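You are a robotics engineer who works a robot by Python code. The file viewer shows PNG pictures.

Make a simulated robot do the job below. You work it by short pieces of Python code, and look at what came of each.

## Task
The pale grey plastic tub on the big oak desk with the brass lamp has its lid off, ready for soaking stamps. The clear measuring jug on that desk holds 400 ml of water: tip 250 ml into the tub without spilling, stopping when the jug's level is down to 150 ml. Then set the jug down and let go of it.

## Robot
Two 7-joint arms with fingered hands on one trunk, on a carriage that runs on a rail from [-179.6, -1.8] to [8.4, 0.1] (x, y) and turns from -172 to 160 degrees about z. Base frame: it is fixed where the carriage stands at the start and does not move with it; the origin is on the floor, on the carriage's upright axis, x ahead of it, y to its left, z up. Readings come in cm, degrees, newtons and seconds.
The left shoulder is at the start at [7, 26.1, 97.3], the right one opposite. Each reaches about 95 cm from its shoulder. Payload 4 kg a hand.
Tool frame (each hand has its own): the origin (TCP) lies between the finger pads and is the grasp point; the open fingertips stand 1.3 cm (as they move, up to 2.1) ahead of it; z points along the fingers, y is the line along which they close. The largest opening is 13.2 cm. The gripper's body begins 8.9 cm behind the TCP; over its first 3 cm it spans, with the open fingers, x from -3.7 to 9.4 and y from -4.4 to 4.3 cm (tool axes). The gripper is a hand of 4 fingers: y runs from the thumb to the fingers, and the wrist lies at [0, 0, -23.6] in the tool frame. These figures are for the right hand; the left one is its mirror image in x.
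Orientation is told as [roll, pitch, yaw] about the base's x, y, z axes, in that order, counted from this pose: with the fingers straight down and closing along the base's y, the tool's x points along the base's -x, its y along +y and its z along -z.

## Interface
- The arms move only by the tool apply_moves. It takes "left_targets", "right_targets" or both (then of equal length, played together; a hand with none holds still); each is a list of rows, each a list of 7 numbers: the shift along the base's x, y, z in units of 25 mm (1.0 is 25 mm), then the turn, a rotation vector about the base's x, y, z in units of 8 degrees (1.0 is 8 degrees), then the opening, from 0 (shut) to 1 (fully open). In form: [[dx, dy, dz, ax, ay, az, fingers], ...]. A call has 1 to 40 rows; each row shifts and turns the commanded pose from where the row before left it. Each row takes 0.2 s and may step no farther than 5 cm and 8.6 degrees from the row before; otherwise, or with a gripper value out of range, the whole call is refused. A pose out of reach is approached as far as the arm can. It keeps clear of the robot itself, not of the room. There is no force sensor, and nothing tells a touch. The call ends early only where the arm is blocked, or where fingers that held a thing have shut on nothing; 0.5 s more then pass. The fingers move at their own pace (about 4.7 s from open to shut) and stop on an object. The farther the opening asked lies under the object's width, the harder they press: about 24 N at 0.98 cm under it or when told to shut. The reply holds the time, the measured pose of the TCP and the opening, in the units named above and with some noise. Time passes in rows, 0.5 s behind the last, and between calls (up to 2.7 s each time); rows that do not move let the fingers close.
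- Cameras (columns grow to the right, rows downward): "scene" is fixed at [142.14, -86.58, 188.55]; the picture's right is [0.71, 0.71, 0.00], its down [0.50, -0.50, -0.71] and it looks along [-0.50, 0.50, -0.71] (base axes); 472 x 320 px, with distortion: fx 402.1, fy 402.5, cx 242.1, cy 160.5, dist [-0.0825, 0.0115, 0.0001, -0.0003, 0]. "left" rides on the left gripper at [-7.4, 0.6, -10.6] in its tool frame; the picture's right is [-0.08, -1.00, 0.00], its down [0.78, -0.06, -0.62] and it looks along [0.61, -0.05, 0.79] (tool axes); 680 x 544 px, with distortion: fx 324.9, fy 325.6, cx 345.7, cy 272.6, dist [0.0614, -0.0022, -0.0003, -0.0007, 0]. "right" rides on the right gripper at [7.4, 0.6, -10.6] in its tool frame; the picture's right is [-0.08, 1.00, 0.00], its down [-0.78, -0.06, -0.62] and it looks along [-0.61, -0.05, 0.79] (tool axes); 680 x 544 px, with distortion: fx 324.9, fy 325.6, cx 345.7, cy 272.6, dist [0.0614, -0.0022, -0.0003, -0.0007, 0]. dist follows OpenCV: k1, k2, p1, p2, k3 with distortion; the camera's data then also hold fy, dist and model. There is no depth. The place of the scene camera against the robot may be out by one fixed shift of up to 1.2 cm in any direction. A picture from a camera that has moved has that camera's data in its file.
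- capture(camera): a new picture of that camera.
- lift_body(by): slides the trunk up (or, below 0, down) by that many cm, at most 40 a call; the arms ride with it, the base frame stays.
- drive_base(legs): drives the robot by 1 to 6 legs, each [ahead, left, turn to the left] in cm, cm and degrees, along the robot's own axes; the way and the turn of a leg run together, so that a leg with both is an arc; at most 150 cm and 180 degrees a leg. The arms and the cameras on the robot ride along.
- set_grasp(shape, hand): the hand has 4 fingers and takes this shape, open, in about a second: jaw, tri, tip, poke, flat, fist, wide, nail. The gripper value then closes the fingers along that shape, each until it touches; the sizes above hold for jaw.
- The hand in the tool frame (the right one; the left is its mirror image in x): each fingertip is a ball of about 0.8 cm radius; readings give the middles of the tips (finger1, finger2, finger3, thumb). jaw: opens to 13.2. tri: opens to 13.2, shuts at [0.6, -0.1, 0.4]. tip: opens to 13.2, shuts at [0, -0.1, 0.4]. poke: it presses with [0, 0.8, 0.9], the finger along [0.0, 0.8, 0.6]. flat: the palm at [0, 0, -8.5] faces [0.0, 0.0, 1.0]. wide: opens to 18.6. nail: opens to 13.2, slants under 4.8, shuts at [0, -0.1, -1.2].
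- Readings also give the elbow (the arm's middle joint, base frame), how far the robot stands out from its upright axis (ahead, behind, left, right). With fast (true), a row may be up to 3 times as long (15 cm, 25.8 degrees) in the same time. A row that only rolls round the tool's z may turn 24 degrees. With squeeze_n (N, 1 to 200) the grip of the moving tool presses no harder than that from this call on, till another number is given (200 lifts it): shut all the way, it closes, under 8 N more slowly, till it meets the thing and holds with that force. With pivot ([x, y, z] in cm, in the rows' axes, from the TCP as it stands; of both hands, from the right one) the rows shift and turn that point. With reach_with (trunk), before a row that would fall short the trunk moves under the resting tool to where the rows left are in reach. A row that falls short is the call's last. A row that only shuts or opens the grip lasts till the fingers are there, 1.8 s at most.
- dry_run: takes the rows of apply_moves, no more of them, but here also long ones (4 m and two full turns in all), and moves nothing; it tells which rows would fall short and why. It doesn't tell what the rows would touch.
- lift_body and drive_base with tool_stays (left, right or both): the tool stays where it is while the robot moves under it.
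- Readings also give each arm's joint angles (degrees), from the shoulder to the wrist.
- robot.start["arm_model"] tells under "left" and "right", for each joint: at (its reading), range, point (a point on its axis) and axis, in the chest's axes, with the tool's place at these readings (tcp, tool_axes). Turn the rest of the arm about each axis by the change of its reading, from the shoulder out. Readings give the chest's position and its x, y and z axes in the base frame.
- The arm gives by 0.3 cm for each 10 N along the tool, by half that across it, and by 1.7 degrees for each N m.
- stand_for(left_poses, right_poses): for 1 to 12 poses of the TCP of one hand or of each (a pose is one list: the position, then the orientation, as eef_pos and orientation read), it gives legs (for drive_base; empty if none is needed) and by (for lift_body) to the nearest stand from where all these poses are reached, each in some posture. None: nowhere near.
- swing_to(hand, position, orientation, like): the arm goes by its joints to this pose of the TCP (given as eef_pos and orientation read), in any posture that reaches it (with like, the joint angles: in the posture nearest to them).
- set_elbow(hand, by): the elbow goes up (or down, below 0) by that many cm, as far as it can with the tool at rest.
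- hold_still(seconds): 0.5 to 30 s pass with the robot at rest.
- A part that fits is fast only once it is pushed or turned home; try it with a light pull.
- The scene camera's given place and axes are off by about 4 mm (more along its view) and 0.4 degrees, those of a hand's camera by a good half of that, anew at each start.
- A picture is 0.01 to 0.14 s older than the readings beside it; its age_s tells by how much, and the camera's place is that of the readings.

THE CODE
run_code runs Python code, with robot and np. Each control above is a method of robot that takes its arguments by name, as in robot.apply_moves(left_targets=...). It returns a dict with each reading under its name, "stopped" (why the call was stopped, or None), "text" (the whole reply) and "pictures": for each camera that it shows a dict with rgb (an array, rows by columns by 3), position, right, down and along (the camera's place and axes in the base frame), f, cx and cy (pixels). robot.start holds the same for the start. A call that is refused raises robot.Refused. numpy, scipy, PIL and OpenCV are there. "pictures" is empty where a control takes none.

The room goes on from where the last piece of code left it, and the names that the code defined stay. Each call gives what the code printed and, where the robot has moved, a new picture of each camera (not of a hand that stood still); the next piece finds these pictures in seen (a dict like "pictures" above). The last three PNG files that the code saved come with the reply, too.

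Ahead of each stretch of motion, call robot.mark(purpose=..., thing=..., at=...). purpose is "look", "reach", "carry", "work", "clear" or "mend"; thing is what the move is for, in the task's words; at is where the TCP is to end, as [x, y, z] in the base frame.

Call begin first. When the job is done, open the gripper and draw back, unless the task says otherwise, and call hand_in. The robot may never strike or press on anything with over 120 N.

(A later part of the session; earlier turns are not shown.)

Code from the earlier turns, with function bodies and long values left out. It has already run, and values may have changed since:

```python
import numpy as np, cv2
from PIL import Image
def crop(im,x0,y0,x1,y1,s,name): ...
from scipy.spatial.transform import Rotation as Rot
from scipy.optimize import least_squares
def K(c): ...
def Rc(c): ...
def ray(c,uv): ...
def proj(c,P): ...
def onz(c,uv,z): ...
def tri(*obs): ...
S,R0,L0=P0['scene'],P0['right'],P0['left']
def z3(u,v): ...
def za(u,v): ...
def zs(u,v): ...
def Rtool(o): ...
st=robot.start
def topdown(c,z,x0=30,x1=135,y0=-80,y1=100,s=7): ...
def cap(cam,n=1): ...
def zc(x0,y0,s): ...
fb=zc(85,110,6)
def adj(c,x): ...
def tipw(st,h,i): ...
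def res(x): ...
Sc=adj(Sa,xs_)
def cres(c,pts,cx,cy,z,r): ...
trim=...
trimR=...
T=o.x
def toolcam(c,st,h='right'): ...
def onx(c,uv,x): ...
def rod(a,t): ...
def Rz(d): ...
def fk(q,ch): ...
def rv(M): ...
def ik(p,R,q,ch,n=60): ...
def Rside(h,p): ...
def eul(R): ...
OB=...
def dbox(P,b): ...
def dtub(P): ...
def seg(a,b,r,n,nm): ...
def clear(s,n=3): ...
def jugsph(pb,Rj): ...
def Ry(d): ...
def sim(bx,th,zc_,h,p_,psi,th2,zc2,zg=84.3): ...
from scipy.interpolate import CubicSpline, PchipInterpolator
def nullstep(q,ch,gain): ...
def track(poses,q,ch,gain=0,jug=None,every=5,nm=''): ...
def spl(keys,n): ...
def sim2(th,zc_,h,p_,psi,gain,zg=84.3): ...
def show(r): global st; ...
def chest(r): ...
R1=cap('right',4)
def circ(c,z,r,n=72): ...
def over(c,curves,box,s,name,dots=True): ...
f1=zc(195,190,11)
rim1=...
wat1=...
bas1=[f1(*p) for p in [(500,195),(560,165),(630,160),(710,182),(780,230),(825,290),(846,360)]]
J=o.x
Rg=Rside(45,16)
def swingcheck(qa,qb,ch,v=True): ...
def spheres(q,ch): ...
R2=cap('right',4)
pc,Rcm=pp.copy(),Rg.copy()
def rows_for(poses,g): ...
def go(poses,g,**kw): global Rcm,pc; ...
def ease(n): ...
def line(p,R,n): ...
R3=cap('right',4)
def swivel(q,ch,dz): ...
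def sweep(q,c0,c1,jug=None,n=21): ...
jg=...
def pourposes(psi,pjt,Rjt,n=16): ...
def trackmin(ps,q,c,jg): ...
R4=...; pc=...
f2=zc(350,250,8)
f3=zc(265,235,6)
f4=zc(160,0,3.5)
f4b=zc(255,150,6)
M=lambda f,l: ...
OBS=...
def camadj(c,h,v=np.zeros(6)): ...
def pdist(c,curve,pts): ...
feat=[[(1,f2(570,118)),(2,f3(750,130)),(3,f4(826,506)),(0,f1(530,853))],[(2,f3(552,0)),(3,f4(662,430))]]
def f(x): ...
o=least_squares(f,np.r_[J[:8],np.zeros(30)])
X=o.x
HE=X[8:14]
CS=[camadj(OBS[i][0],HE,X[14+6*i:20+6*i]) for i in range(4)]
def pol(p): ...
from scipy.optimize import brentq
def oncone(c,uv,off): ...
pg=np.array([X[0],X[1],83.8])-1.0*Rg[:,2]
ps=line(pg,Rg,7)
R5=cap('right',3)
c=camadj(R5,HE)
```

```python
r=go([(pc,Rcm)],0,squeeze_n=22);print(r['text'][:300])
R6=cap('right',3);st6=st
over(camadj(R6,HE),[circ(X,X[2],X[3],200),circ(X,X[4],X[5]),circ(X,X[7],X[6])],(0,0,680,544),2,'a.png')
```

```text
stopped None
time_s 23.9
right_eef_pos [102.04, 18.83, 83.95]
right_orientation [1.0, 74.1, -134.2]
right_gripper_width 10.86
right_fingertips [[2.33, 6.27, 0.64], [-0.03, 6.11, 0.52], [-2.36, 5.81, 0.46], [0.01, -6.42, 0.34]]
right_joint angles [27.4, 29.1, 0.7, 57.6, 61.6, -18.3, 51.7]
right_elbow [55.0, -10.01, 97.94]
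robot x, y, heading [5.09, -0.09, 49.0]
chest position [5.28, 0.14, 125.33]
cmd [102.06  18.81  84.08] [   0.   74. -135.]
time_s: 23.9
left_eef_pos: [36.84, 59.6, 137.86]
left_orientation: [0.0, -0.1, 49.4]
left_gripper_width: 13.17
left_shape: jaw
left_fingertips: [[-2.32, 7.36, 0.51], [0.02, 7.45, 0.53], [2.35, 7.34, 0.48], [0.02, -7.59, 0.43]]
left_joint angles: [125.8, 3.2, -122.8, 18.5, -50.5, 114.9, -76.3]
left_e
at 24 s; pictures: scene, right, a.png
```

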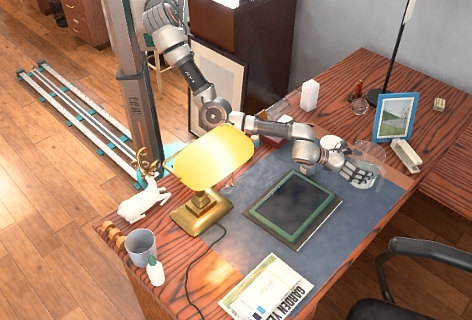

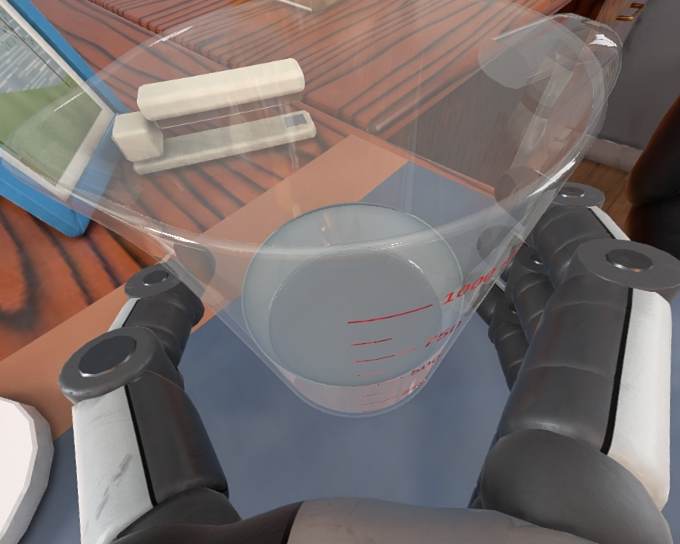

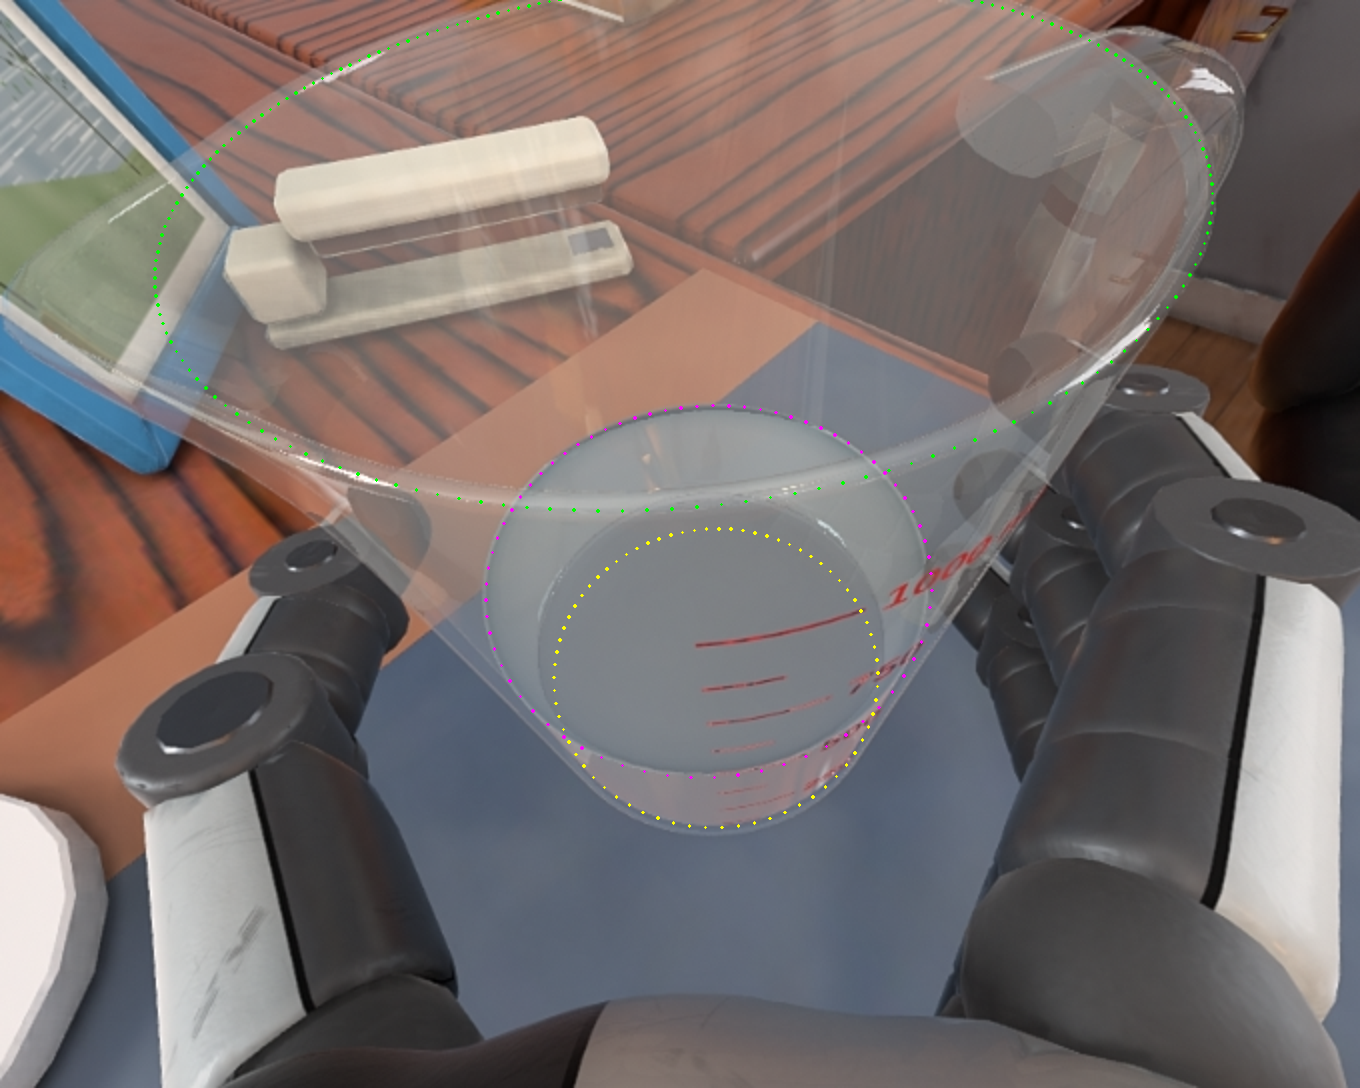

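```python
robot.mark(purpose='carry',thing='clear measuring jug',at=[76,-71,100])
r=go(line(pg+[0,0,3],Rg,4),0)
R7=cap('right',2);st7=st
Image.fromarray(np.hstack([R6['rgb'],R7['rgb']])).save('a.png')
```

```text
stopped None
time_s 25.7
right_eef_pos [102.02, 18.82, 86.86]
right_orientation [0.3, 74.0, -134.9]
right_gripper_width 10.76
right_fingertips [[2.33, 6.27, 0.64], [-0.03, 6.11, 0.52], [-2.36, 5.81, 0.46], [0.01, -6.42, 0.34]]
right_joint angles [26.3, 27.9, 4.5, 63.4, 51.6, -22.9, 59.7]
right_elbow [54.14, -9.88, 97.43]
robot x, y, heading [5.09, -0.09, 49.0]
chest position [5.18, 0.04, 125.35]
cmd [102.06  18.81  87.08] [   0.   74. -135.]
at 26 s; pictures: scene, right, a.png
```

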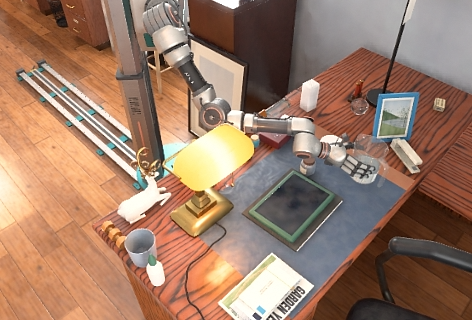

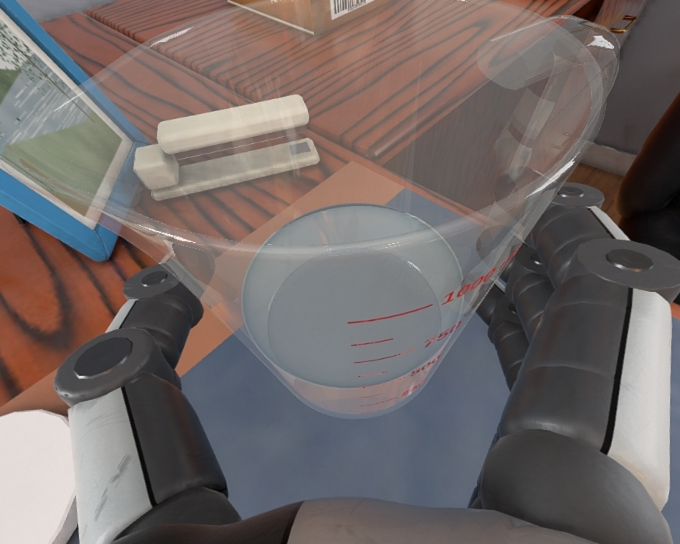

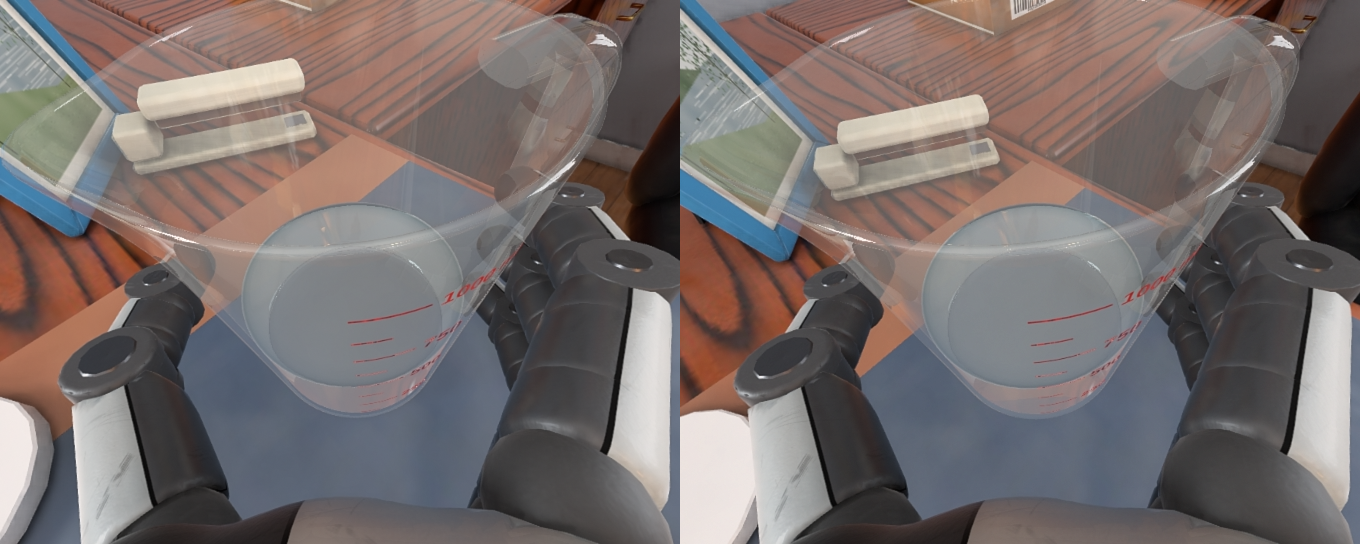

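```python
OB['shade']=([72.5,-46.3,104.5],[87,-20.7,117])
Rj0=Rz(157);pb0=np.array([X[0],X[1],75.98]);Rjt=Rj0.T@Rg;pjt=Rj0.T@(pg-pb0);jg=(pjt,Rjt)
q0_=np.array(st['right_joint angles']);cl=np.array(chest(st));ax0=np.array([cl[0],cl[1],0])
for psi,th in [(104,-8),(108,-8),(104,-3),(108,-3)]:
    jc=np.array([T[0],T[1],0])-14.5*Rz(psi)[:,0];dth=th-cl[3]
    jc0=ax0+Rz(-dth)@(jc-ax0);Rj=Rz(psi-dth);pu=jc0+[0,0,101.5]+Rj@pjt;Ru=Rj@Rjt
    q,e,o=trackmin(line(pu,Ru,10),q0_,cl,jg);print('==',psi,th,pu,q.round(),o[1:4])
    cu=cl+[0,0,20.5,0];ct=cu+[0,0,0,dth];print(sweep(q,cl,cu,jg)[:2],sweep(q,cu,ct,jg)[:2])
    for z in (116,120):
        cd=ct.copy();cd[2]=z;print(' down',sweep(q,ct,cd,jg)[:3])
        q2,e,o=trackmin(pourposes(psi,pjt,Rjt,30),q,cd,jg);_,_,pts,axs=fk(q2,cd)
        print(' ',z,q2.round(),e,(pts[5]-6.5*axs[5]).round(),o[:6])
```

```text
== 104 -8 [103.78  19.39 109.6 ] [ 38.  35.   6.  79.  44. -48.  75.] [(6.3, 'palm', 'ink'), (6.5, 'fore0', 'front'), (8.4, 'palm', 'tablet')]
[(8.1, 'elbow', 'lframe'), (9.8, 'elbow', 'shade')] [(5.6, 'jug', 'shade'), (11.4, 'elbow', 'lframe')]
 down [(7.2, 'jug', 'nozzle'), (8.2, 'jug', 'glue'), (8.3, 'jug', 'tub')]
  116 [ 24.  37. -14.  67.  31.  18.  31.] 0.0 [ 52. -59.  86.] [(-2.6, 'hous', 'deer'), (0.5, 'hous', 'wood'), (1.6, 'thumb', 'tub'), (2.5, 'jug', 'nozzle'), (2.5, 'thumb', 'glue'), (4.3, 'hous', 'desk')]
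 down [(8.8, 'jug', 'nozzle'), (11.5, 'jug', 'glue'), (11.8, 'jug', 'tub')]
  120 [ 26.  38. -21.  61.  37.  26.  28.] 0.0 [ 52. -59.  86.] [(-2.5, 'hous', 'deer'), (0.8, 'hous', 'wood'), (1.6, 'thumb', 'tub'), (2.5, 'jug', 'nozzle'), (2.5, 'thumb', 'glue'), (4.6, 'hous', 'desk')]
== 108 -8 [104.12  20.32 109.6 ] [ 40.  38.   3.  75.  52. -48.  70.] [(6.4, 'palm', 'ink'), (6.5, 'fore0', 'front'), (7.7, 'elbow', 'lframe')]
[(7.0, 'elbow', 'lframe'), (8.6, 'elbow', 'shade')] [(5.9, 'jug', 'shade'), (11.7, 'elbow', 'lframe')]
 down [(6.6, 'jug', 'nozzle'), (7.9, 'jug', 'glue'), (8.3, 'jug', 'tub')]
  116 [ 30.  47. -34.  67.  54.  26.  23.] 0.0 [ 52. -60.  87.] [(-1.1, 'hous', 'deer'), (1.3, 'hous', 'wood'), (1.6, 'thumb', 'tub'), (1.9, 'thumb', 'glue'), (2.1, 'jug', 'nozzle'), (5.2, 'hous', 'desk')]
 down [(8.3, 'jug', 'nozzle'), (11.3, 'jug', 'glue'), (11.8, 'jug', 'tub')]
  120 [ 35.  47. -47.  60.  61.  35.  23.] 0.0 [ 52. -60.  87.] [(-1.1, 'hous', 'deer'), (1.4, 'hous', 'wood'), (1.6, 'thumb', 'tub'), (1.9, 'thumb', 'glue'), (2.1, 'jug', 'nozzle'), (5.2, 'hous', 'desk')]
== 104 -3 [105.09  10.73 109.6 ] [ 30.  40.  12.  83.  46. -49.  77.] [(5.2, 'fore0', 'lframe'), (5.6, 'fore0', 'shade'), (6.4, 'elbow', 'front')]
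[(4.7, 'fore0', 'lframe'), (5.6, 'fore0', 'shade')] [(5.6, 'jug', 'shade'), (10.6, 'elbow', 'lframe')]
 down [(7.2, 'jug', 'nozzle'), (8.2, 'jug', 'glue'), (8.3, 'jug', 'tub')]
  116 [16. 39. -4. 72. 29. 17. 32.] 0.0 [ 52. -59.  86.] [(-2.7, 'hous', 'deer'), (0.3, 'hous', 'wood'), (1.6, 'thumb', 'tub'), (2.5, 'jug', 'nozzle'), (2.5, 'thumb', 'glue'), (4.2, 'hous', 'desk')]
 down [(8.8, 'jug', 'nozzle'), (11.5, 'jug', 'glue'), (11.8, 'jug', 'tub')]
  120 [ 17.  40. -10.  65.  35.  24.  29.] 0.0 [ 52. -59.  86.] [(-2.5, 'hous', 'deer'), (0.7, 'hous', 'wood'), (1.6, 'thumb', 'tub'), (2.5, 'jug', 'nozzle'), (2.5, 'thumb', 'glue'), (4.5, 'hous', 'desk')]
== 108 -3 [105.51  11.62 109.6 ] [ 32.  43.  10.  80.  54. -48.  72.] [(4.0, 'fore0', 'lframe'), (4.6, 'fore0', 'shade'), (6.4, 'palm', 'ink')]
[(3.8, 'fore0', 'lframe'), (4.6, 'fore0', 'shade')] [(5.8, 'jug', 'shade'), (10.9, 'elbow', 'lframe')]
 down [(6.6, 'jug', 'nozzle'), (7.9, 'jug', 'glue'), (8.3, 'jug', 'tub')]
  116 [ 19.  50. -20.  71.  51.  24.  25.] 0.0 [ 52. -60.  87.] [(-1.1, 'hous', 'deer'), (1.2, 'hous', 'wood'), (1.6, 'thumb', 'tub'), (1.9, 'thumb', 'glue'), (2.1, 'jug', 'nozzle'), (5.0, 'hous', 'desk')]
 down [(8.3, 'jug', 'nozzle'), (11.3, 'jug', 'glue'), (11.8, 'jug', 'tub')]
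  120 [ 23.  51. -32.  65.  57.  33.  23.] 0.0 [ 52. -60.  87.] [(-1.1, 'hous', 'deer'), (1.3, 'hous', 'wood'), (1.6, 'thumb', 'tub'), (1.9, 'thumb', 'glue'), (2.1, 'jug', 'nozzle'), (5.2, 'hous', 'desk')]
at 26 s; pictures: none, as the robot has not moved
```

```python
for psi,th in [(105,-9),(105,-6),(108,-8)]:
    jc=np.array([T[0],T[1],0])-14.5*Rz(psi)[:,0];dth=th-cl[3]
    jc0=ax0+Rz(-dth)@(jc-ax0);Rj=Rz(psi-dth);pu=jc0+[0,0,101.5]+Rj@pjt;Ru=Rj@Rjt
    q,e,o=trackmin(line(pu,Ru,10),q0_,cl,jg);print('==',psi,th,pu,q.round())
    for dz in (-1,-2,-4):
      qs=swivel(q,cl,dz);print(' sw',dz,qs.round(),fk(qs,cl)[2][3]-fk(q,cl)[2][3])
      for z in (114,120):
        cd=np.array([cl[0],cl[1],z,th])
        q2,e,o=trackmin(pourposes(psi,pjt,Rjt,30),qs,cd,jg);_,_,pts,axs=fk(q2,cd)
        print('   ',z,q2.round(),e,(pts[5]-6.5*axs[5]).round(),[a for a in o if a[2] not in ('tub','nozzle','glue')][:4])
```

```text
== 105 -9 [103.51  21.34 109.6 ] [ 39.  35.   4.  77.  46. -48.  73.]
 sw -1 [ 43.  26.  15.  76.  40. -56.  64.] [-1.33  4.88 -0.69]
    114 [ 27.  45. -25.  73.  58.  18.  13.] 0.0 [ 52. -59.  88.] [(-1.0, 'hous', 'deer'), (2.5, 'wrist', 'wood'), (5.7, 'wrist', 'desk'), (8.0, 'hous', 'antler')]
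    120 [ 29.  20.  27.  63. 109. -34. -76.] 0.0 [ 49. -66.  93.] [(2.5, 'wrist', 'wood'), (4.3, 'wrist', 'deer'), (5.7, 'wrist', 'desk'), (9.0, 'fore', 'antler')]
 sw -2 [ 43.  26.  15.  76.  40. -56.  64.] [-1.33  4.88 -0.69]
    114 [ 27.  45. -25.  73.  58.  18.  13.] 0.0 [ 52. -59.  88.] [(-1.0, 'hous', 'deer'), (2.5, 'wrist', 'wood'), (5.7, 'wrist', 'desk'), (8.0, 'hous', 'antler')]
    120 [ 29.  20.  27.  63. 109. -34. -76.] 0.0 [ 49. -66.  93.] [(2.5, 'wrist', 'wood'), (4.3, 'wrist', 'deer'), (5.7, 'wrist', 'desk'), (9.0, 'fore', 'antler')]
 sw -4 [ 43.  26.  15.  76.  40. -56.  64.] [-1.33  4.88 -0.69]
    114 [ 27.  45. -25.  73.  58.  18.  13.] 0.0 [ 52. -59.  88.] [(-1.0, 'hous', 'deer'), (2.5, 'wrist', 'wood'), (5.7, 'wrist', 'desk'), (8.0, 'hous', 'antler')]
    120 [ 29.  20.  27.  63. 109. -34. -76.] 0.0 [ 49. -66.  93.] [(2.5, 'wrist', 'wood'), (4.3, 'wrist', 'deer'), (5.7, 'wrist', 'desk'), (9.0, 'fore', 'antler')]
== 105 -6 [104.49  16.17 109.6 ] [ 35.  38.   7.  80.  47. -48.  75.]
 sw -1 [ 40.  28.  19.  79.  40. -57.  64.] [-1.15  5.69 -0.93]
    114 [ 22.  47. -18.  76.  60.  17.  12.] 0.0 [ 52. -59.  88.] [(-0.9, 'hous', 'deer'), (2.5, 'wrist', 'wood'), (5.7, 'wrist', 'desk'), (8.0, 'hous', 'antler')]
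    120 [ 25.  22.  30.  67. 108. -34. -74.] 0.0 [ 49. -66.  93.] [(2.5, 'wrist', 'wood'), (4.3, 'wrist', 'deer'), (5.7, 'wrist', 'desk'), (8.9, 'fore', 'antler')]
 sw -2 [ 40.  28.  19.  79.  40. -57.  64.] [-1.15  5.69 -0.93]
    114 [ 22.  47. -18.  76.  60.  17.  12.] 0.0 [ 52. -59.  88.] [(-0.9, 'hous', 'deer'), (2.5, 'wrist', 'wood'), (5.7, 'wrist', 'desk'), (8.0, 'hous', 'antler')]
    120 [ 25.  22.  30.  67. 108. -34. -74.] 0.0 [ 49. -66.  93.] [(2.5, 'wrist', 'wood'), (4.3, 'wrist', 'deer'), (5.7, 'wrist', 'desk'), (8.9, 'fore', 'antler')]
 sw -4 [ 40.  28.  19.  79.  40. -57.  64.] [-1.15  5.69 -0.93]
    114 [ 22.  47. -18.  76.  60.  17.  12.] 0.0 [ 52. -59.  88.] [(-0.9, 'hous', 'deer'), (2.5, 'wrist', 'wood'), (5.7, 'wrist', 'desk'), (8.0, 'hous', 'antler')]
    120 [ 25.  22.  30.  67. 108. -34. -74.] 0.0 [ 49. -66.  93.] [(2.5, 'wrist', 'wood'), (4.3, 'wrist', 'deer'), (5.7, 'wrist', 'desk'), (8.9, 'fore', 'antler')]
== 108 -8 [104.12  20.32 109.6 ] [ 40.  38.   3.  75.  52. -48.  70.]
 sw -1 [ 43.  28.  16.  74.  45. -56.  60.] [-1.29  5.24 -0.92]
    114 [ 27.  27.  20.  72. 105. -29. -60.] 0.0 [ 50. -66.  93.] [(2.8, 'wrist', 'wood'), (5.3, 'wrist', 'deer'), (5.9, 'wrist', 'desk'), (9.6, 'fore', 'antler')]
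    120 [ 30.  21.  30.  61. 107. -40. -75.] 0.0 [ 50. -67.  93.] [(2.8, 'wrist', 'wood'), (5.3, 'wrist', 'deer'), (5.9, 'wrist', 'desk'), (9.8, 'fore', 'antler')]
 sw -2 [ 43.  28.  16.  74.  45. -56.  60.] [-1.29  5.24 -0.92]
    114 [ 27.  27.  20.  72. 105. -29. -60.] 0.0 [ 50. -66.  93.] [(2.8, 'wrist', 'wood'), (5.3, 'wrist', 'deer'), (5.9, 'wrist', 'desk'), (9.6, 'fore', 'antler')]
    120 [ 30.  21.  30.  61. 107. -40. -75.] 0.0 [ 50. -67.  93.] [(2.8, 'wrist', 'wood'), (5.3, 'wrist', 'deer'), (5.9, 'wrist', 'desk'), (9.8, 'fore', 'antler')]
 sw -4 [ 43.  28.  16.  74.  45. -56.  60.] [-1.29  5.24 -0.92]
    114 [ 27.  27.  20.  72. 105. -29. -60.] 0.0 [ 50. -66.  93.] [(2.8, 'wrist', 'wood'), (5.3, 'wrist', 'deer'), (5.9, 'wrist', 'desk'), (9.6, 'fore', 'antler')]
    120 [ 30.  21.  30.  61. 107. -40. -75.] 0.0 [ 50. -67.  93.] [(2.8, 'wrist', 'wood'), (5.3, 'wrist', 'deer'), (5.9, 'wrist', 'desk'), (9.8, 'fore', 'antler')]
at 26 s; pictures: none, as the robot has not moved
```

```python
def swivel3(q,ch,q3):
    p,R,pts,_=fk(q,ch)
    for i in range(300):
        a,B,pts,axs=fk(q,ch)
        if abs(q[2]-q3)<1:break
        n=np.linalg.svd(np.vstack([np.cross(axs,a-pts).T,30*axs.T]))[2][-1]
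        if n[2]*(q3-q[2])<0:n=-n
        q,_=ik(p,R,q+n,ch)
    return q
psi,th=107,-8
jc=np.array([T[0],T[1],0])-14.5*Rz(psi)[:,0];dth=th-cl[3]
jc0=ax0+Rz(-dth)@(jc-ax0);Rj=Rz(psi-dth);pu=jc0+[0,0,101.5]+Rj@pjt;Ru=Rj@Rjt
q,e,o=trackmin(line(pu,Ru,10),q0_,cl,jg)
for q3 in (22,30,40,50):
    qs=swivel3(q,cl,q3);print('q3',qs.round(),fk(qs,cl)[2][3],swingcheck(q0_,qs,cl,False),'tilt',max(np.degrees(np.arccos((fk(q0_+(qs-q0_)*t,cl)[1]@Rjt.T)[2,2])) for t in np.linspace(0.1,.9,9)))
    for z in (116,120):
        cd=np.array([cl[0],cl[1],z,th])
        q2,e,o=trackmin(pourposes(psi,pjt,Rjt,30),qs,cd,jg);_,_,pts,axs=fk(q2,cd)
        print('   ',z,q2.round(),e,(pts[5]-6.5*axs[5]).round(),[a for a in o if a[2] not in ('tub','nozzle','glue')][:4],sweep(qs,cd+[0,0,25,0],cd,jg)[:2])
```

```text
q3 [ 45.  24.  21.  74.  40. -60.  57.] [ 58.68  -2.79 103.66] (np.float64(1.7786945794358), 5.7) tilt 0.36443032395182307
    116 [ 28.  23.  24.  70. 103. -32. -64.] 0.0 [ 50. -66.  93.] [(2.7, 'wrist', 'wood'), (5.0, 'wrist', 'deer'), (5.8, 'wrist', 'desk'), (8.1, 'fore0', 'antler')] [(6.8, 'jug', 'nozzle'), (7.9, 'jug', 'glue')]
    120 [ 30.  20.  31.  62. 104. -39. -74.] 0.0 [ 50. -67.  93.] [(2.7, 'wrist', 'wood'), (5.0, 'wrist', 'deer'), (5.8, 'wrist', 'desk'), (8.5, 'fore0', 'antler')] [(8.3, 'fore0', 'antler'), (8.4, 'jug', 'nozzle')]
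q3 [ 49.  19.  29.  73.  34. -64.  51.] [ 58.06   0.61 104.51] (np.float64(1.9696909481251326), 5.7) tilt 1.0097398918274874
    116 [ 30.  20.  29.  71.  96. -36. -63.] 0.0 [ 50. -65.  93.] [(2.7, 'wrist', 'wood'), (5.0, 'wrist', 'deer'), (5.6, 'fore0', 'antler'), (5.8, 'wrist', 'desk')] [(5.5, 'fore0', 'antler'), (6.8, 'jug', 'nozzle')]
    120 [ 32.  17.  36.  63.  99. -42. -73.] 0.0 [ 50. -67.  93.] [(2.7, 'wrist', 'wood'), (5.0, 'wrist', 'deer'), (5.8, 'wrist', 'desk'), (6.1, 'fore0', 'antler')] [(6.0, 'fore0', 'antler'), (8.4, 'jug', 'nozzle')]
q3 [ 55.  14.  40.  72.  27. -69.  42.] [ 57.52   4.55 106.58] (np.float64(2.155587103527347), 5.7) tilt 2.4529343174723266
    116 [ 33.  14.  38.  71.  87. -43. -63.] 0.0 [ 50. -65.  93.] [(2.7, 'fore0', 'antler'), (2.7, 'wrist', 'wood'), (5.0, 'wrist', 'deer'), (5.8, 'wrist', 'desk')] [(2.6, 'fore0', 'antler'), (6.8, 'jug', 'nozzle')]
    120 [ 35.  14.  43.  63.  91. -47. -73.] 0.0 [ 50. -67.  93.] [(2.7, 'wrist', 'wood'), (3.5, 'fore0', 'antler'), (5.0, 'wrist', 'deer'), (5.8, 'wrist', 'desk')] [(4.0, 'fore0', 'antler'), (8.4, 'jug', 'nozzle')]
q3 [ 61.   9.  49.  70.  19. -72.  34.] [ 57.28   7.62 109.33] (np.float64(2.7358414051710342), 5.7) tilt 4.185759881223729
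    116 [ 38.  10.  47.  70.  78. -50. -64.] 0.0 [ 50. -66.  93.] [(0.7, 'fore0', 'antler'), (2.7, 'wrist', 'wood'), (5.0, 'wrist', 'deer'), (5.6, 'fore0', 'dneck')] [(1.1, 'fore0', 'antler'), (6.8, 'jug', 'nozzle')]
    120 [ 38.  10.  51.  63.  83. -53. -73.] 0.0 [ 50. -67.  93.] [(1.9, 'fore0', 'antler'), (2.7, 'wrist', 'wood'), (5.0, 'wrist', 'deer'), (5.8, 'wrist', 'desk')] [(3.9, 'fore0', 'antler'), (8.4, 'jug', 'nozzle')]
at 26 s; pictures: none, as the robot has not moved
```

```python
qs=swivel3(q,cl,27)
print([fk(q0_+(qs-q0_)*t,cl)[0].round(1) for t in (0,.1,.3,.6,1)])
robot.mark(purpose='carry',thing='clear measuring jug',at=[76,-72,102])
r=robot.swing_to(hand='right',position=pu.tolist(),orientation=eul(Ru).tolist(),like=qs.tolist());show(r)
qn=np.array(st['right_joint angles']);cn=np.array(chest(st));sw=sweep(qn,cn,cn+[0,0,20.5,0],jg);print(sw)
if r['stopped'] is None and sw[0][0]>2 and r['right_gripper_width']>10:
    r=robot.lift_body(by=20.5);show(r)
```

```text
[array([102. ,  18.7,  87.1]), array([102.5,  19.6,  89.6]), array([103.4,  20.7,  94.5]), array([104.2,  21.2, 101.5]), array([104. ,  20.1, 109.6])]
stopped None
time_s 27.7
right_eef_pos [104.11, 20.06, 109.52]
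right_orientation [0.1, 73.8, -127.6]
right_gripper_width 10.75
right_fingertips [[2.33, 6.27, 0.64], [-0.03, 6.11, 0.52], [-2.36, 5.81, 0.46], [0.01, -6.42, 0.34]]
right_joint angles [65.8, 7.2, 57.0, 69.0, 12.8, -73.4, 28.3]
right_elbow [57.45, 9.21, 111.75]
robot x, y, heading [5.09, -0.09, 49.0]
chest position [5.37, 0.19, 125.27]
[(15.1, 'jug', 'frame'), (18.3, 'wrist', 'shade'), (20.1, 'wrist', 'lframe'), (20.8, 'elbow', 'front')]
stopped None
time_s 30.7
right_eef_pos [104.35, 20.23, 130.17]
right_orientation [0.1, 73.8, -127.6]
right_gripper_width 10.76
right_fingertips [[2.33, 6.27, 0.64], [-0.03, 6.11, 0.52], [-2.36, 5.81, 0.46], [0.01, -6.42, 0.34]]
right_joint angles [65.6, 7.2, 56.8, 68.9, 12.9, -73.3, 28.4]
right_elbow [57.3, 9.52, 132.23]
robot x, y, heading [5.09, -0.09, 49.0]
chest position [5.25, 0.15, 145.7]
at 31 s; pictures: scene, right, left
```

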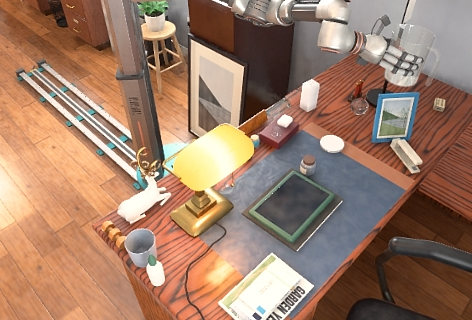

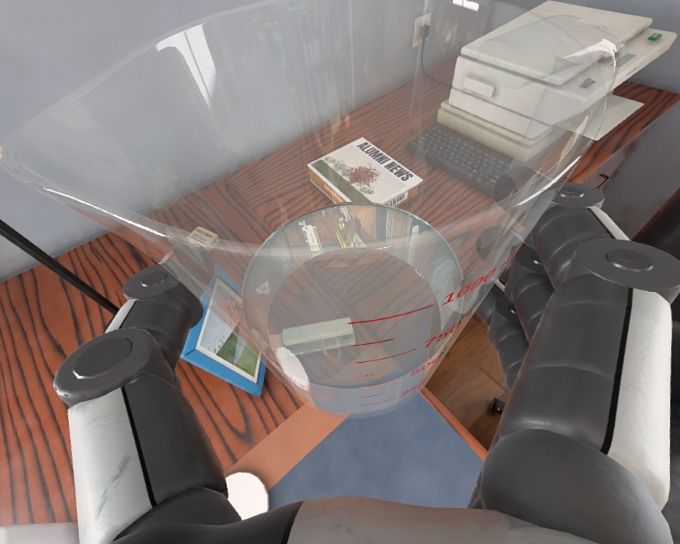

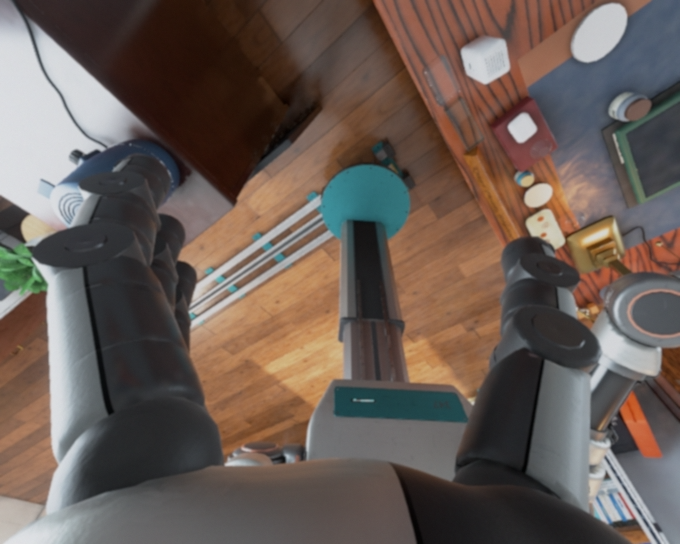

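```python
qn=np.array(st['right_joint angles']);cn=np.array(chest(st));print(cn,sweep(qn,cn,cn+[0,0,0,-57.5],jg))
st_up=st
r=robot.drive_base(legs=[[0,0,-57.8]]);show(r)
R8=cap('right',4);st8=st;L8=cap('left',2)
qn=np.array(st['right_joint angles']);cn=np.array(chest(st));print(cn)
over(camadj(R8,HE),[circ(T,T[2],T[3],40),circ(T,76,T[4],40)],(0,0,680,544),2,'a.png')
```

```text
[  5.25   0.15 145.7   49.34] [(5.8, 'jug', 'shade'), (13.4, 'jug', 'lframe'), (19.4, 'fore0', 'post'), (23.3, 'jug', 'chain')]
stopped None
time_s 33.8
right_eef_pos [75.21, -72.76, 130.1]
right_orientation [0.3, 73.8, 175.1]
right_gripper_width 10.76
right_fingertips [[2.33, 6.27, 0.64], [-0.03, 6.11, 0.52], [-2.36, 5.81, 0.46], [0.01, -6.42, 0.34]]
right_joint angles [65.6, 7.2, 56.9, 69.0, 12.9, -73.4, 28.4]
right_elbow [40.93, -39.07, 132.5]
robot x, y, heading [4.83, -0.05, -8.3]
chest position [5.2, 0.12, 145.71]
[  5.2    0.12 145.71  -8.27]
at 34 s; pictures: scene, right, left, a.png
```

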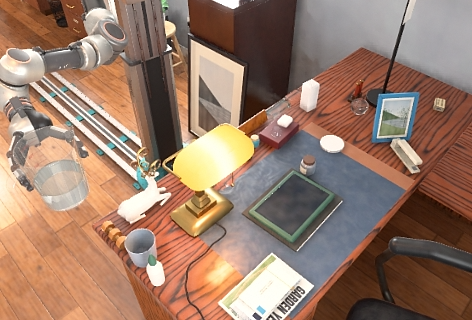

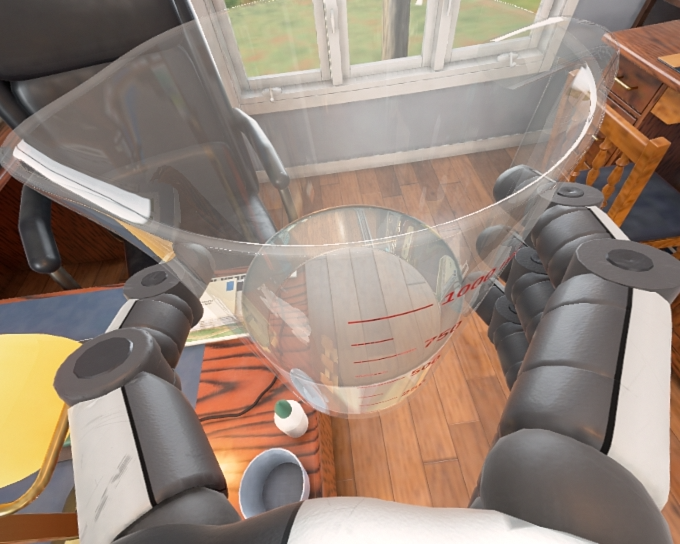

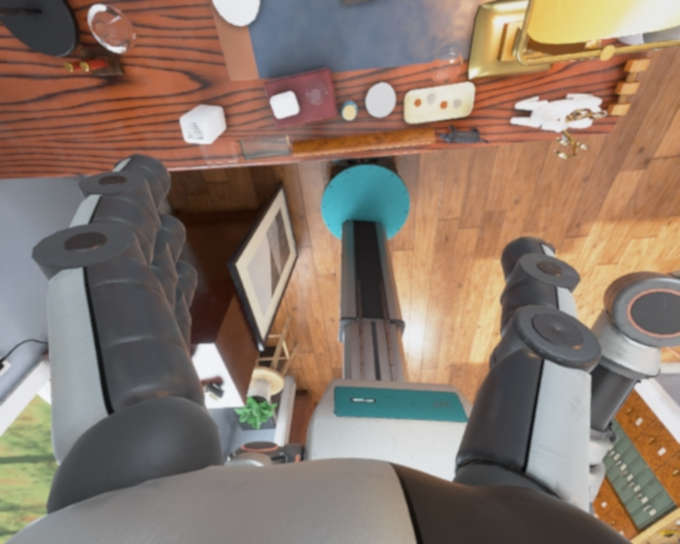

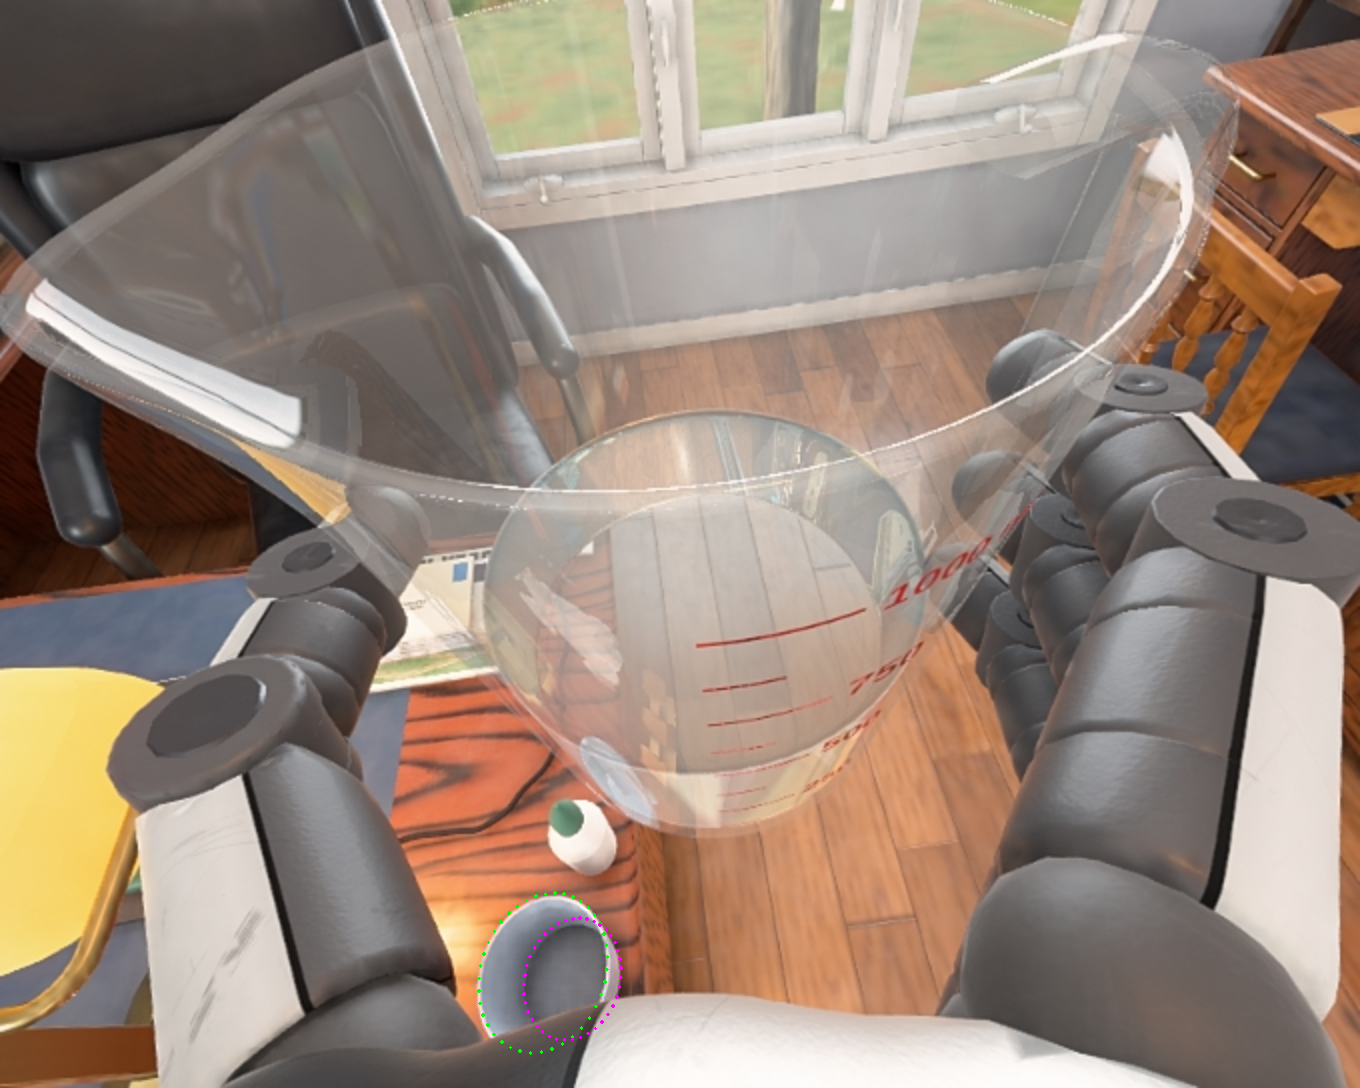

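```python
crop(R8['rgb'],220,385,350,530,7,'a.png')
CT2=toolcam(camadj(R8,HE),st8)
print('thumb',onx(CT2,(107,357),1.0),onx(CT2,(155,279),1.0),'finger',onx(CT2,(630,260),3.3),onx(CT2,(570,191),3.3))
# inner shape, jug frame: z from inner floor
H=X[2]-X[7]
def rin(z,a,hs=3.0):
    r=4.80+0.067*z
    return r+1.2*np.exp(-(np.degrees(a)/17)**2)*np.clip((z-(H-hs))/hs,0,1)
zz=(np.arange(140)+.5)*H/140;aa=(np.arange(180)+.5)/180*2*np.pi-np.pi;uu=np.sqrt((np.arange(40)+.5)/40)
Z,A,U=np.meshgrid(zz,aa,uu,indexing='ij');RR=rin(Z,A)
VP=np.stack([RR*U*np.cos(A),RR*U*np.sin(A),Z],-1).reshape(-1,3);VW=(np.pi*RR**2/180/40*H/140).ravel()
def vol(n,d): return VW[VP@n<d].sum()
print([round(vol(np.array([0,0,1.]),z-X[7])) for z in (77.78,79.4,80.98,82.46,85.3,87.96)])
for t in range(46,80,2):
    n=np.array([-np.sin(np.radians(t)),0,np.cos(np.radians(t))]);z=np.linspace(H-5,H,50);prof=rin(z,0*z)*n[0]+z*n[2]
    print(t,'tip',round(vol(n,prof[-1])),'crest',round(vol(n,prof.max())),'plain',round(vol(n,(4.8+.067*H)*n[0]+H*n[2])))
```

```text
thumb [ 1.   -6.15 -5.28] [ 1.   -6.41 -2.15] finger [ 3.3   5.39 -5.6 ] [ 3.3   5.91 -2.61]
[120, 245, 375, 503, 754, 1004]
46 tip 572 crest 572 plain 686
48 tip 529 crest 529 plain 650
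50 tip 483 crest 483 plain 611
52 tip 435 crest 435 plain 570
54 tip 386 crest 386 plain 525
56 tip 340 crest 340 plain 480
58 tip 295 crest 295 plain 434
60 tip 253 crest 253 plain 389
62 tip 213 crest 213 plain 346
64 tip 176 crest 176 plain 305
66 tip 142 crest 147 plain 265
68 tip 110 crest 125 plain 228
70 tip 82 crest 105 plain 192
72 tip 58 crest 86 plain 159
74 tip 37 crest 69 plain 127
76 tip 20 crest 53 plain 99
78 tip 8 crest 39 plain 72
at 34 s; pictures: a.png
```

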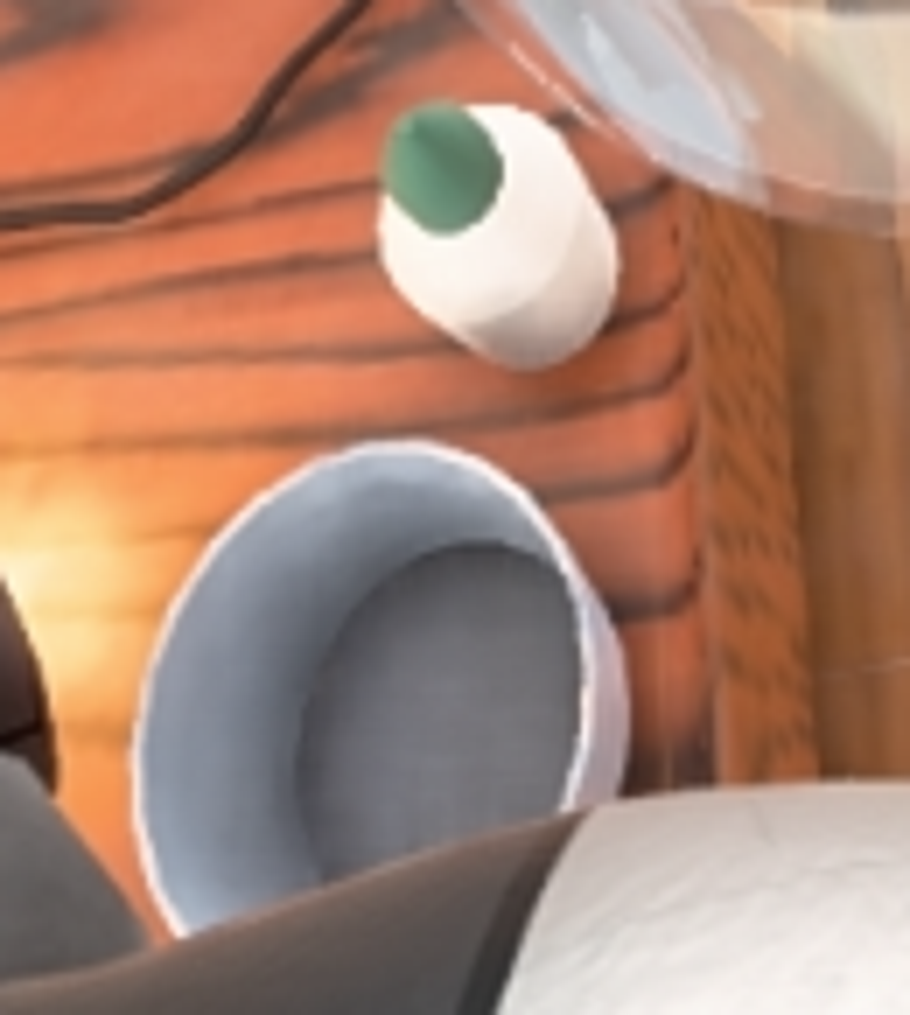

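```python
f8=zc(220,385,7);C8=camadj(R8,HE);C0=camadj(R0,HE)
tr8=M(f8,[(180,932),(147,860),(138,770),(160,640),(220,535),(300,468),(400,443),(480,466),(545,530),(583,630),(585,720),(568,800)]);tb8=M(f8,[(320,875),(296,780),(320,660),(385,575),(470,543),(540,558)])
f=lambda x:list(np.array(cres(Sc,trim,*x[:4]))*.3)+list(np.array(cres(C0,trimR,*x[:4]))*.7)+cres(C8,tr8,*x[:4])+cres(C8,tb8,x[0],x[1],76.1,x[4])
o=least_squares(f,T[:5]);print(o.x,o.fun);T=o.x
print('glue tip',tri((C8,f8(412,122)),(C0,za(319,924))),tri((C8,f8(412,122)),(C0,za(319,924)),(Sc,fb(392,868))))
# jug pose in the tool frame; jug frame: origin at the inner floor, x to the spout
f82=zc(0,0,2)
def jp(r,az,z): a=np.radians(az-157);return [r*np.cos(a),r*np.sin(a),z-X[7]]
MK=np.array([jp(5.83,225.3,87.96),jp(5.83,243.1,87.97),jp(5.74,225.3,86.63),jp(5.74,235.5,86.65),jp(5.65,225.2,85.3),jp(5.65,243.3,85.3),jp(5.55,225.3,83.91),jp(5.55,235.6,83.91)])
mk8=M(f82,[(697,646),(866,609),(703,690),(788,677),(708,724),(833,698),(713,753),(775,743)])
rim8=M(f82,[(240,130),(320,75),(1090,55),(1160,120),(1196,200),(1175,290),(1090,365),(950,432),(800,477),(650,497),(520,494)])
Rjt2=Rj0.T@Rg;pjt2=Rj0.T@(pg-[X[0],X[1],X[7]])
def jugcam(x):
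    Mx=Rot.from_rotvec(np.radians(x[3:])).as_matrix();R=Mx@Rjt2;p=Mx@(pjt2-[0,0,8])+[0,0,8]+x[:3];c=dict(CT2)
    c['position']=p+R@CT2['position']
    for k in ['right','down','along']: c[k]=R@CT2[k]
    return c,p,R
wat6=M(f82,[(486,610),(520,497),(600,432),(720,408),(830,440),(900,505),(928,590),(895,695),(830,748),(720,774),(620,762),(540,715)])+[-.5,1]
bas6=M(f82,[(620,797),(670,822),(720,828),(780,815),(830,783)])+[0,.5]
def f(x):
    c,_,_=jugcam(x)
    return np.r_[(proj(c,MK)-mk8).ravel()/2.5,pdist(c,circ([0,0],H,5.87),rim8)/2.5,pdist(c,circ([0,0],X[4]-X[7],X[5]),wat6)/.8,pdist(c,circ([0,0],0,X[6]),bas6)/.8,x[:3]/.3,x[3:]/[.3,.3,1]]
o=least_squares(f,np.zeros(6));print(o.x,o.fun);CJ,pJ,RJ=jugcam(o.x)
LIP=np.array([7.05,0,H])
def spheres(q,ch):
    p,R,pts,axs=fk(q,ch);h=pts[5]-6.5*axs[5]
    s=seg(pts[1],pts[3],5.5,6,'upper')+[(pts[3],7,'elbow'),(pts[4],5,'fore0')]+seg(pts[4],h,3.2,7,'fore')+[(h,5.2,'hous'),(pts[5],4.8,'wrist')]
    W=lambda v:p+R@np.array(v,float)
    s+=[(W([0,0,-18]),3.6,'flange'),(W([0,0,-12]),4.6,'palm'),(W([7.4,.6,-11.5]),3,'cam')]
    s+=seg(W([0,-3.5,-9]),W([0,-6.2,-5.3]),1.4,4,'thumb')+seg(W([0,-6.2,-5.3]),W([0,-6.4,.3]),1.1,7,'thumbtip')
    for x in (-2.3,2.3): s+=seg(W([x,3.5,-8]),W([x,6.3,.7]),1.5,5,'fing')
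    return s
def ppose(tl,lz,back,psi=106):
    Rj=Rz(psi)@Ry(tl);lip=np.array([T[0],T[1],lz])-back*Rz(psi)[:,0];pb=lip-Rj@LIP;return pb+Rj@pJ,Rj@RJ
D=27
cd=cn-[0,0,D,0];pn=np.array(st['right_eef_pos'])-[0,0,D];Rn=Rtool(st['right_orientation']);Rj=Rn@RJ.T;lip=pn-Rj@pJ+Rj@LIP;print('lip',lip,np.degrees(np.arctan2(Rj[1,0],Rj[0,0])),Rj[:,2])
KEY=np.array([(0,lip[2],7.5),(15,101,5.3),(30,94.5,3.5),(42,90.7,2.3),(50,89.4,1.6),(58,88.9,1.4),(74,88.6,1.4)]);PK=PchipInterpolator(KEY[:,0],KEY[:,1:])
for dz in (0,-5,-7,-7.7):
    qs=swivel(qn,cn,dz);q2,e,o=trackmin([ppose(t,*PK(t)) for t in np.linspace(0,73,35)],qs,cd,jg);print(dz,qs.round(),sweep(qs,cn,cd,jg)[:2],q2.round(),e,o[:7])
```

```text
[ 71.95 -58.47  85.24   4.53   3.78] [ 0.04  0.04  0.01 -0.04 -0.02  0.03  0.03 -0.02  0.01  0.   -0.04  0.05  0.06 -0.12 -0.2   0.03  0.1   0.01 -0.09 -0.14  0.03 -0.   -0.07 -0.01
  0.03  0.06  0.03  0.   -0.01  0.02  0.05  0.08  0.04  0.02  0.03  0.02 -0.06 -0.06]
glue tip (array([ 81.5 , -60.52,  90.4 ]), [0.03, 0.03]) (array([ 81.46, -60.51,  90.45]), [0.04, 0.04, 0.02])
[-0.15 -0.2  -0.03 -0.53  0.71 -0.41] [ 0.24 -0.67 -0.2  -0.22  0.18 -0.24 -0.21 -0.23 -0.1  -0.06 -0.27 -0.2  -0.25 -0.26 -0.05 -0.17  1.53  2.2  -0.05 -1.85 -0.92  0.95 -0.44 -1.74
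 -1.24 -0.78 -0.68  0.13  0.58  0.92 -0.2  -2.64 -3.35 -0.75  3.85  3.4  -0.62 -0.55 -0.87 -2.91 -1.18 -0.5  -0.08  0.33 -0.5  -0.68 -0.08 -1.78
  2.38 -0.41]
lip [ 73.94 -66.08 109.42] 107.21460666217217 [ 0.02 -0.01  1.  ]
0 [ 66.   7.  57.  69.  13. -73.  28.] [(3.9, 'fore0', 'antler'), (8.1, 'jug', 'nozzle')] [ 41.   6.  56.  67.  75. -56. -71.] 0.0 [(-0.2, 'thumb', 'tub'), (0.9, 'fore0', 'antler'), (2.2, 'jug', 'nozzle'), (2.4, 'wrist', 'wood'), (2.5, 'thumbtip', 'glue'), (4.0, 'wrist', 'deer'), (5.7, 'wrist', 'desk')]
-5 [ 55.  13.  40.  72.  26. -69.  42.] [(3.6, 'fore0', 'antler'), (8.0, 'jug', 'nozzle')] [ 33.  13.  40.  68.  90. -44. -68.] 0.0 [(-0.2, 'thumb', 'tub'), (2.2, 'jug', 'nozzle'), (2.4, 'wrist', 'wood'), (2.5, 'thumbtip', 'glue'), (2.9, 'fore0', 'antler'), (4.0, 'wrist', 'deer'), (5.7, 'wrist', 'desk')]
-7 [ 50.  18.  31.  73.  33. -65.  50.] [(5.5, 'fore0', 'antler'), (8.1, 'jug', 'nozzle')] [ 30.  17.  33.  68.  98. -39. -69.] 0.0 [(-0.2, 'thumb', 'tub'), (2.2, 'jug', 'nozzle'), (2.4, 'wrist', 'wood'), (2.5, 'thumbtip', 'glue'), (4.0, 'wrist', 'deer'), (5.1, 'fore0', 'antler'), (5.7, 'wrist', 'desk')]
-7.7 [ 47.  21.  26.  74.  37. -63.  54.] [(7.0, 'fore0', 'antler'), (8.0, 'jug', 'nozzle')] [ 29.  19.  30.  67. 102. -37. -70.] 0.0 [(-0.2, 'thumb', 'tub'), (2.2, 'jug', 'nozzle'), (2.4, 'wrist', 'wood'), (2.5, 'thumbtip', 'glue'), (4.0, 'wrist', 'deer'), (5.7, 'wrist', 'desk'), (6.5, 'fore0', 'antler')]
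at 34 s; pictures: none, as the robot has not moved
```

```python
robot.mark(purpose='carry',thing='clear measuring jug',at=pn.tolist())
r=robot.set_elbow(hand='right',by=-7.6);show(r)
qn=np.array(st['right_joint angles']);cn=np.array(chest(st));cd=cn-[0,0,D,0];sw=sweep(qn,cn,cd,jg);print(sw)
if sw[0][0]>3:
    r=robot.lift_body(by=-D);show(r);print(r['left_eef_pos'])
    R9=cap('right',4);S9=cap('scene',3);st9=st
    qn=np.array(st['right_joint angles']);cd=np.array(chest(st))
    KEY=np.array([(0,109.4,7.7),(15,102,5.8),(30,95.8,4.1),(42,92,2.9),(50,90.6,2.3),(58,89.9,2.1),(66,89.4,2.0),(74,89,2.0)]);PK=PchipInterpolator(KEY[:,0],KEY[:,1:])
    print(trackmin([ppose(t,*PK(t),107) for t in np.linspace(0,73,35)],qn,cd,jg))
```

```text
stopped None
time_s 35.1
right_eef_pos [75.17, -72.78, 130.08]
right_orientation [0.0, 73.8, 174.7]
right_gripper_width 10.76
right_fingertips [[2.33, 6.27, 0.64], [-0.03, 6.11, 0.52], [-2.36, 5.81, 0.46], [0.01, -6.42, 0.34]]
right_joint angles [49.2, 18.6, 29.9, 73.4, 33.5, -64.9, 50.5]
right_elbow [34.29, -43.93, 124.76]
robot x, y, heading [4.83, -0.05, -8.3]
chest position [5.33, 0.1, 145.6]
[(5.6, 'fore0', 'antler'), (8.0, 'jug', 'nozzle'), (10.4, 'jug', 'glue'), (11.1, 'fore0', 'dneck')]
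stopped None
time_s 39.0
right_eef_pos [75.1, -72.74, 103.2]
right_orientation [0.2, 73.8, 174.9]
right_gripper_width 10.76
right_fingertips [[2.33, 6.27, 0.64], [-0.03, 6.11, 0.52], [-2.36, 5.81, 0.46], [-0.09, -6.57, 0.4]]
right_joint angles [49.2, 18.7, 29.9, 73.4, 33.6, -64.8, 50.4]
right_elbow [34.37, -44.03, 98.04]
robot x, y, heading [4.82, -0.05, -8.3]
chest position [5.28, 0.09, 118.69]
[72.31, 5.17, 131.37]
(array([ 31.53,  17.5 ,  33.88,  65.66,  97.31, -40.71, -69.03]), np.float64(0.0), [(0.9, 'thumb', 'tub'), (2.5, 'jug', 'nozzle'), (2.8, 'thumbtip', 'glue'), (3.1, 'wrist', 'wood'), (5.2, 'wrist', 'deer'), (5.4, 'fore0', 'antler'), (6.2, 'wrist', 'desk'), (9.8, 'fore0', 'dneck')])
at 39 s; pictures: scene, right, left
```

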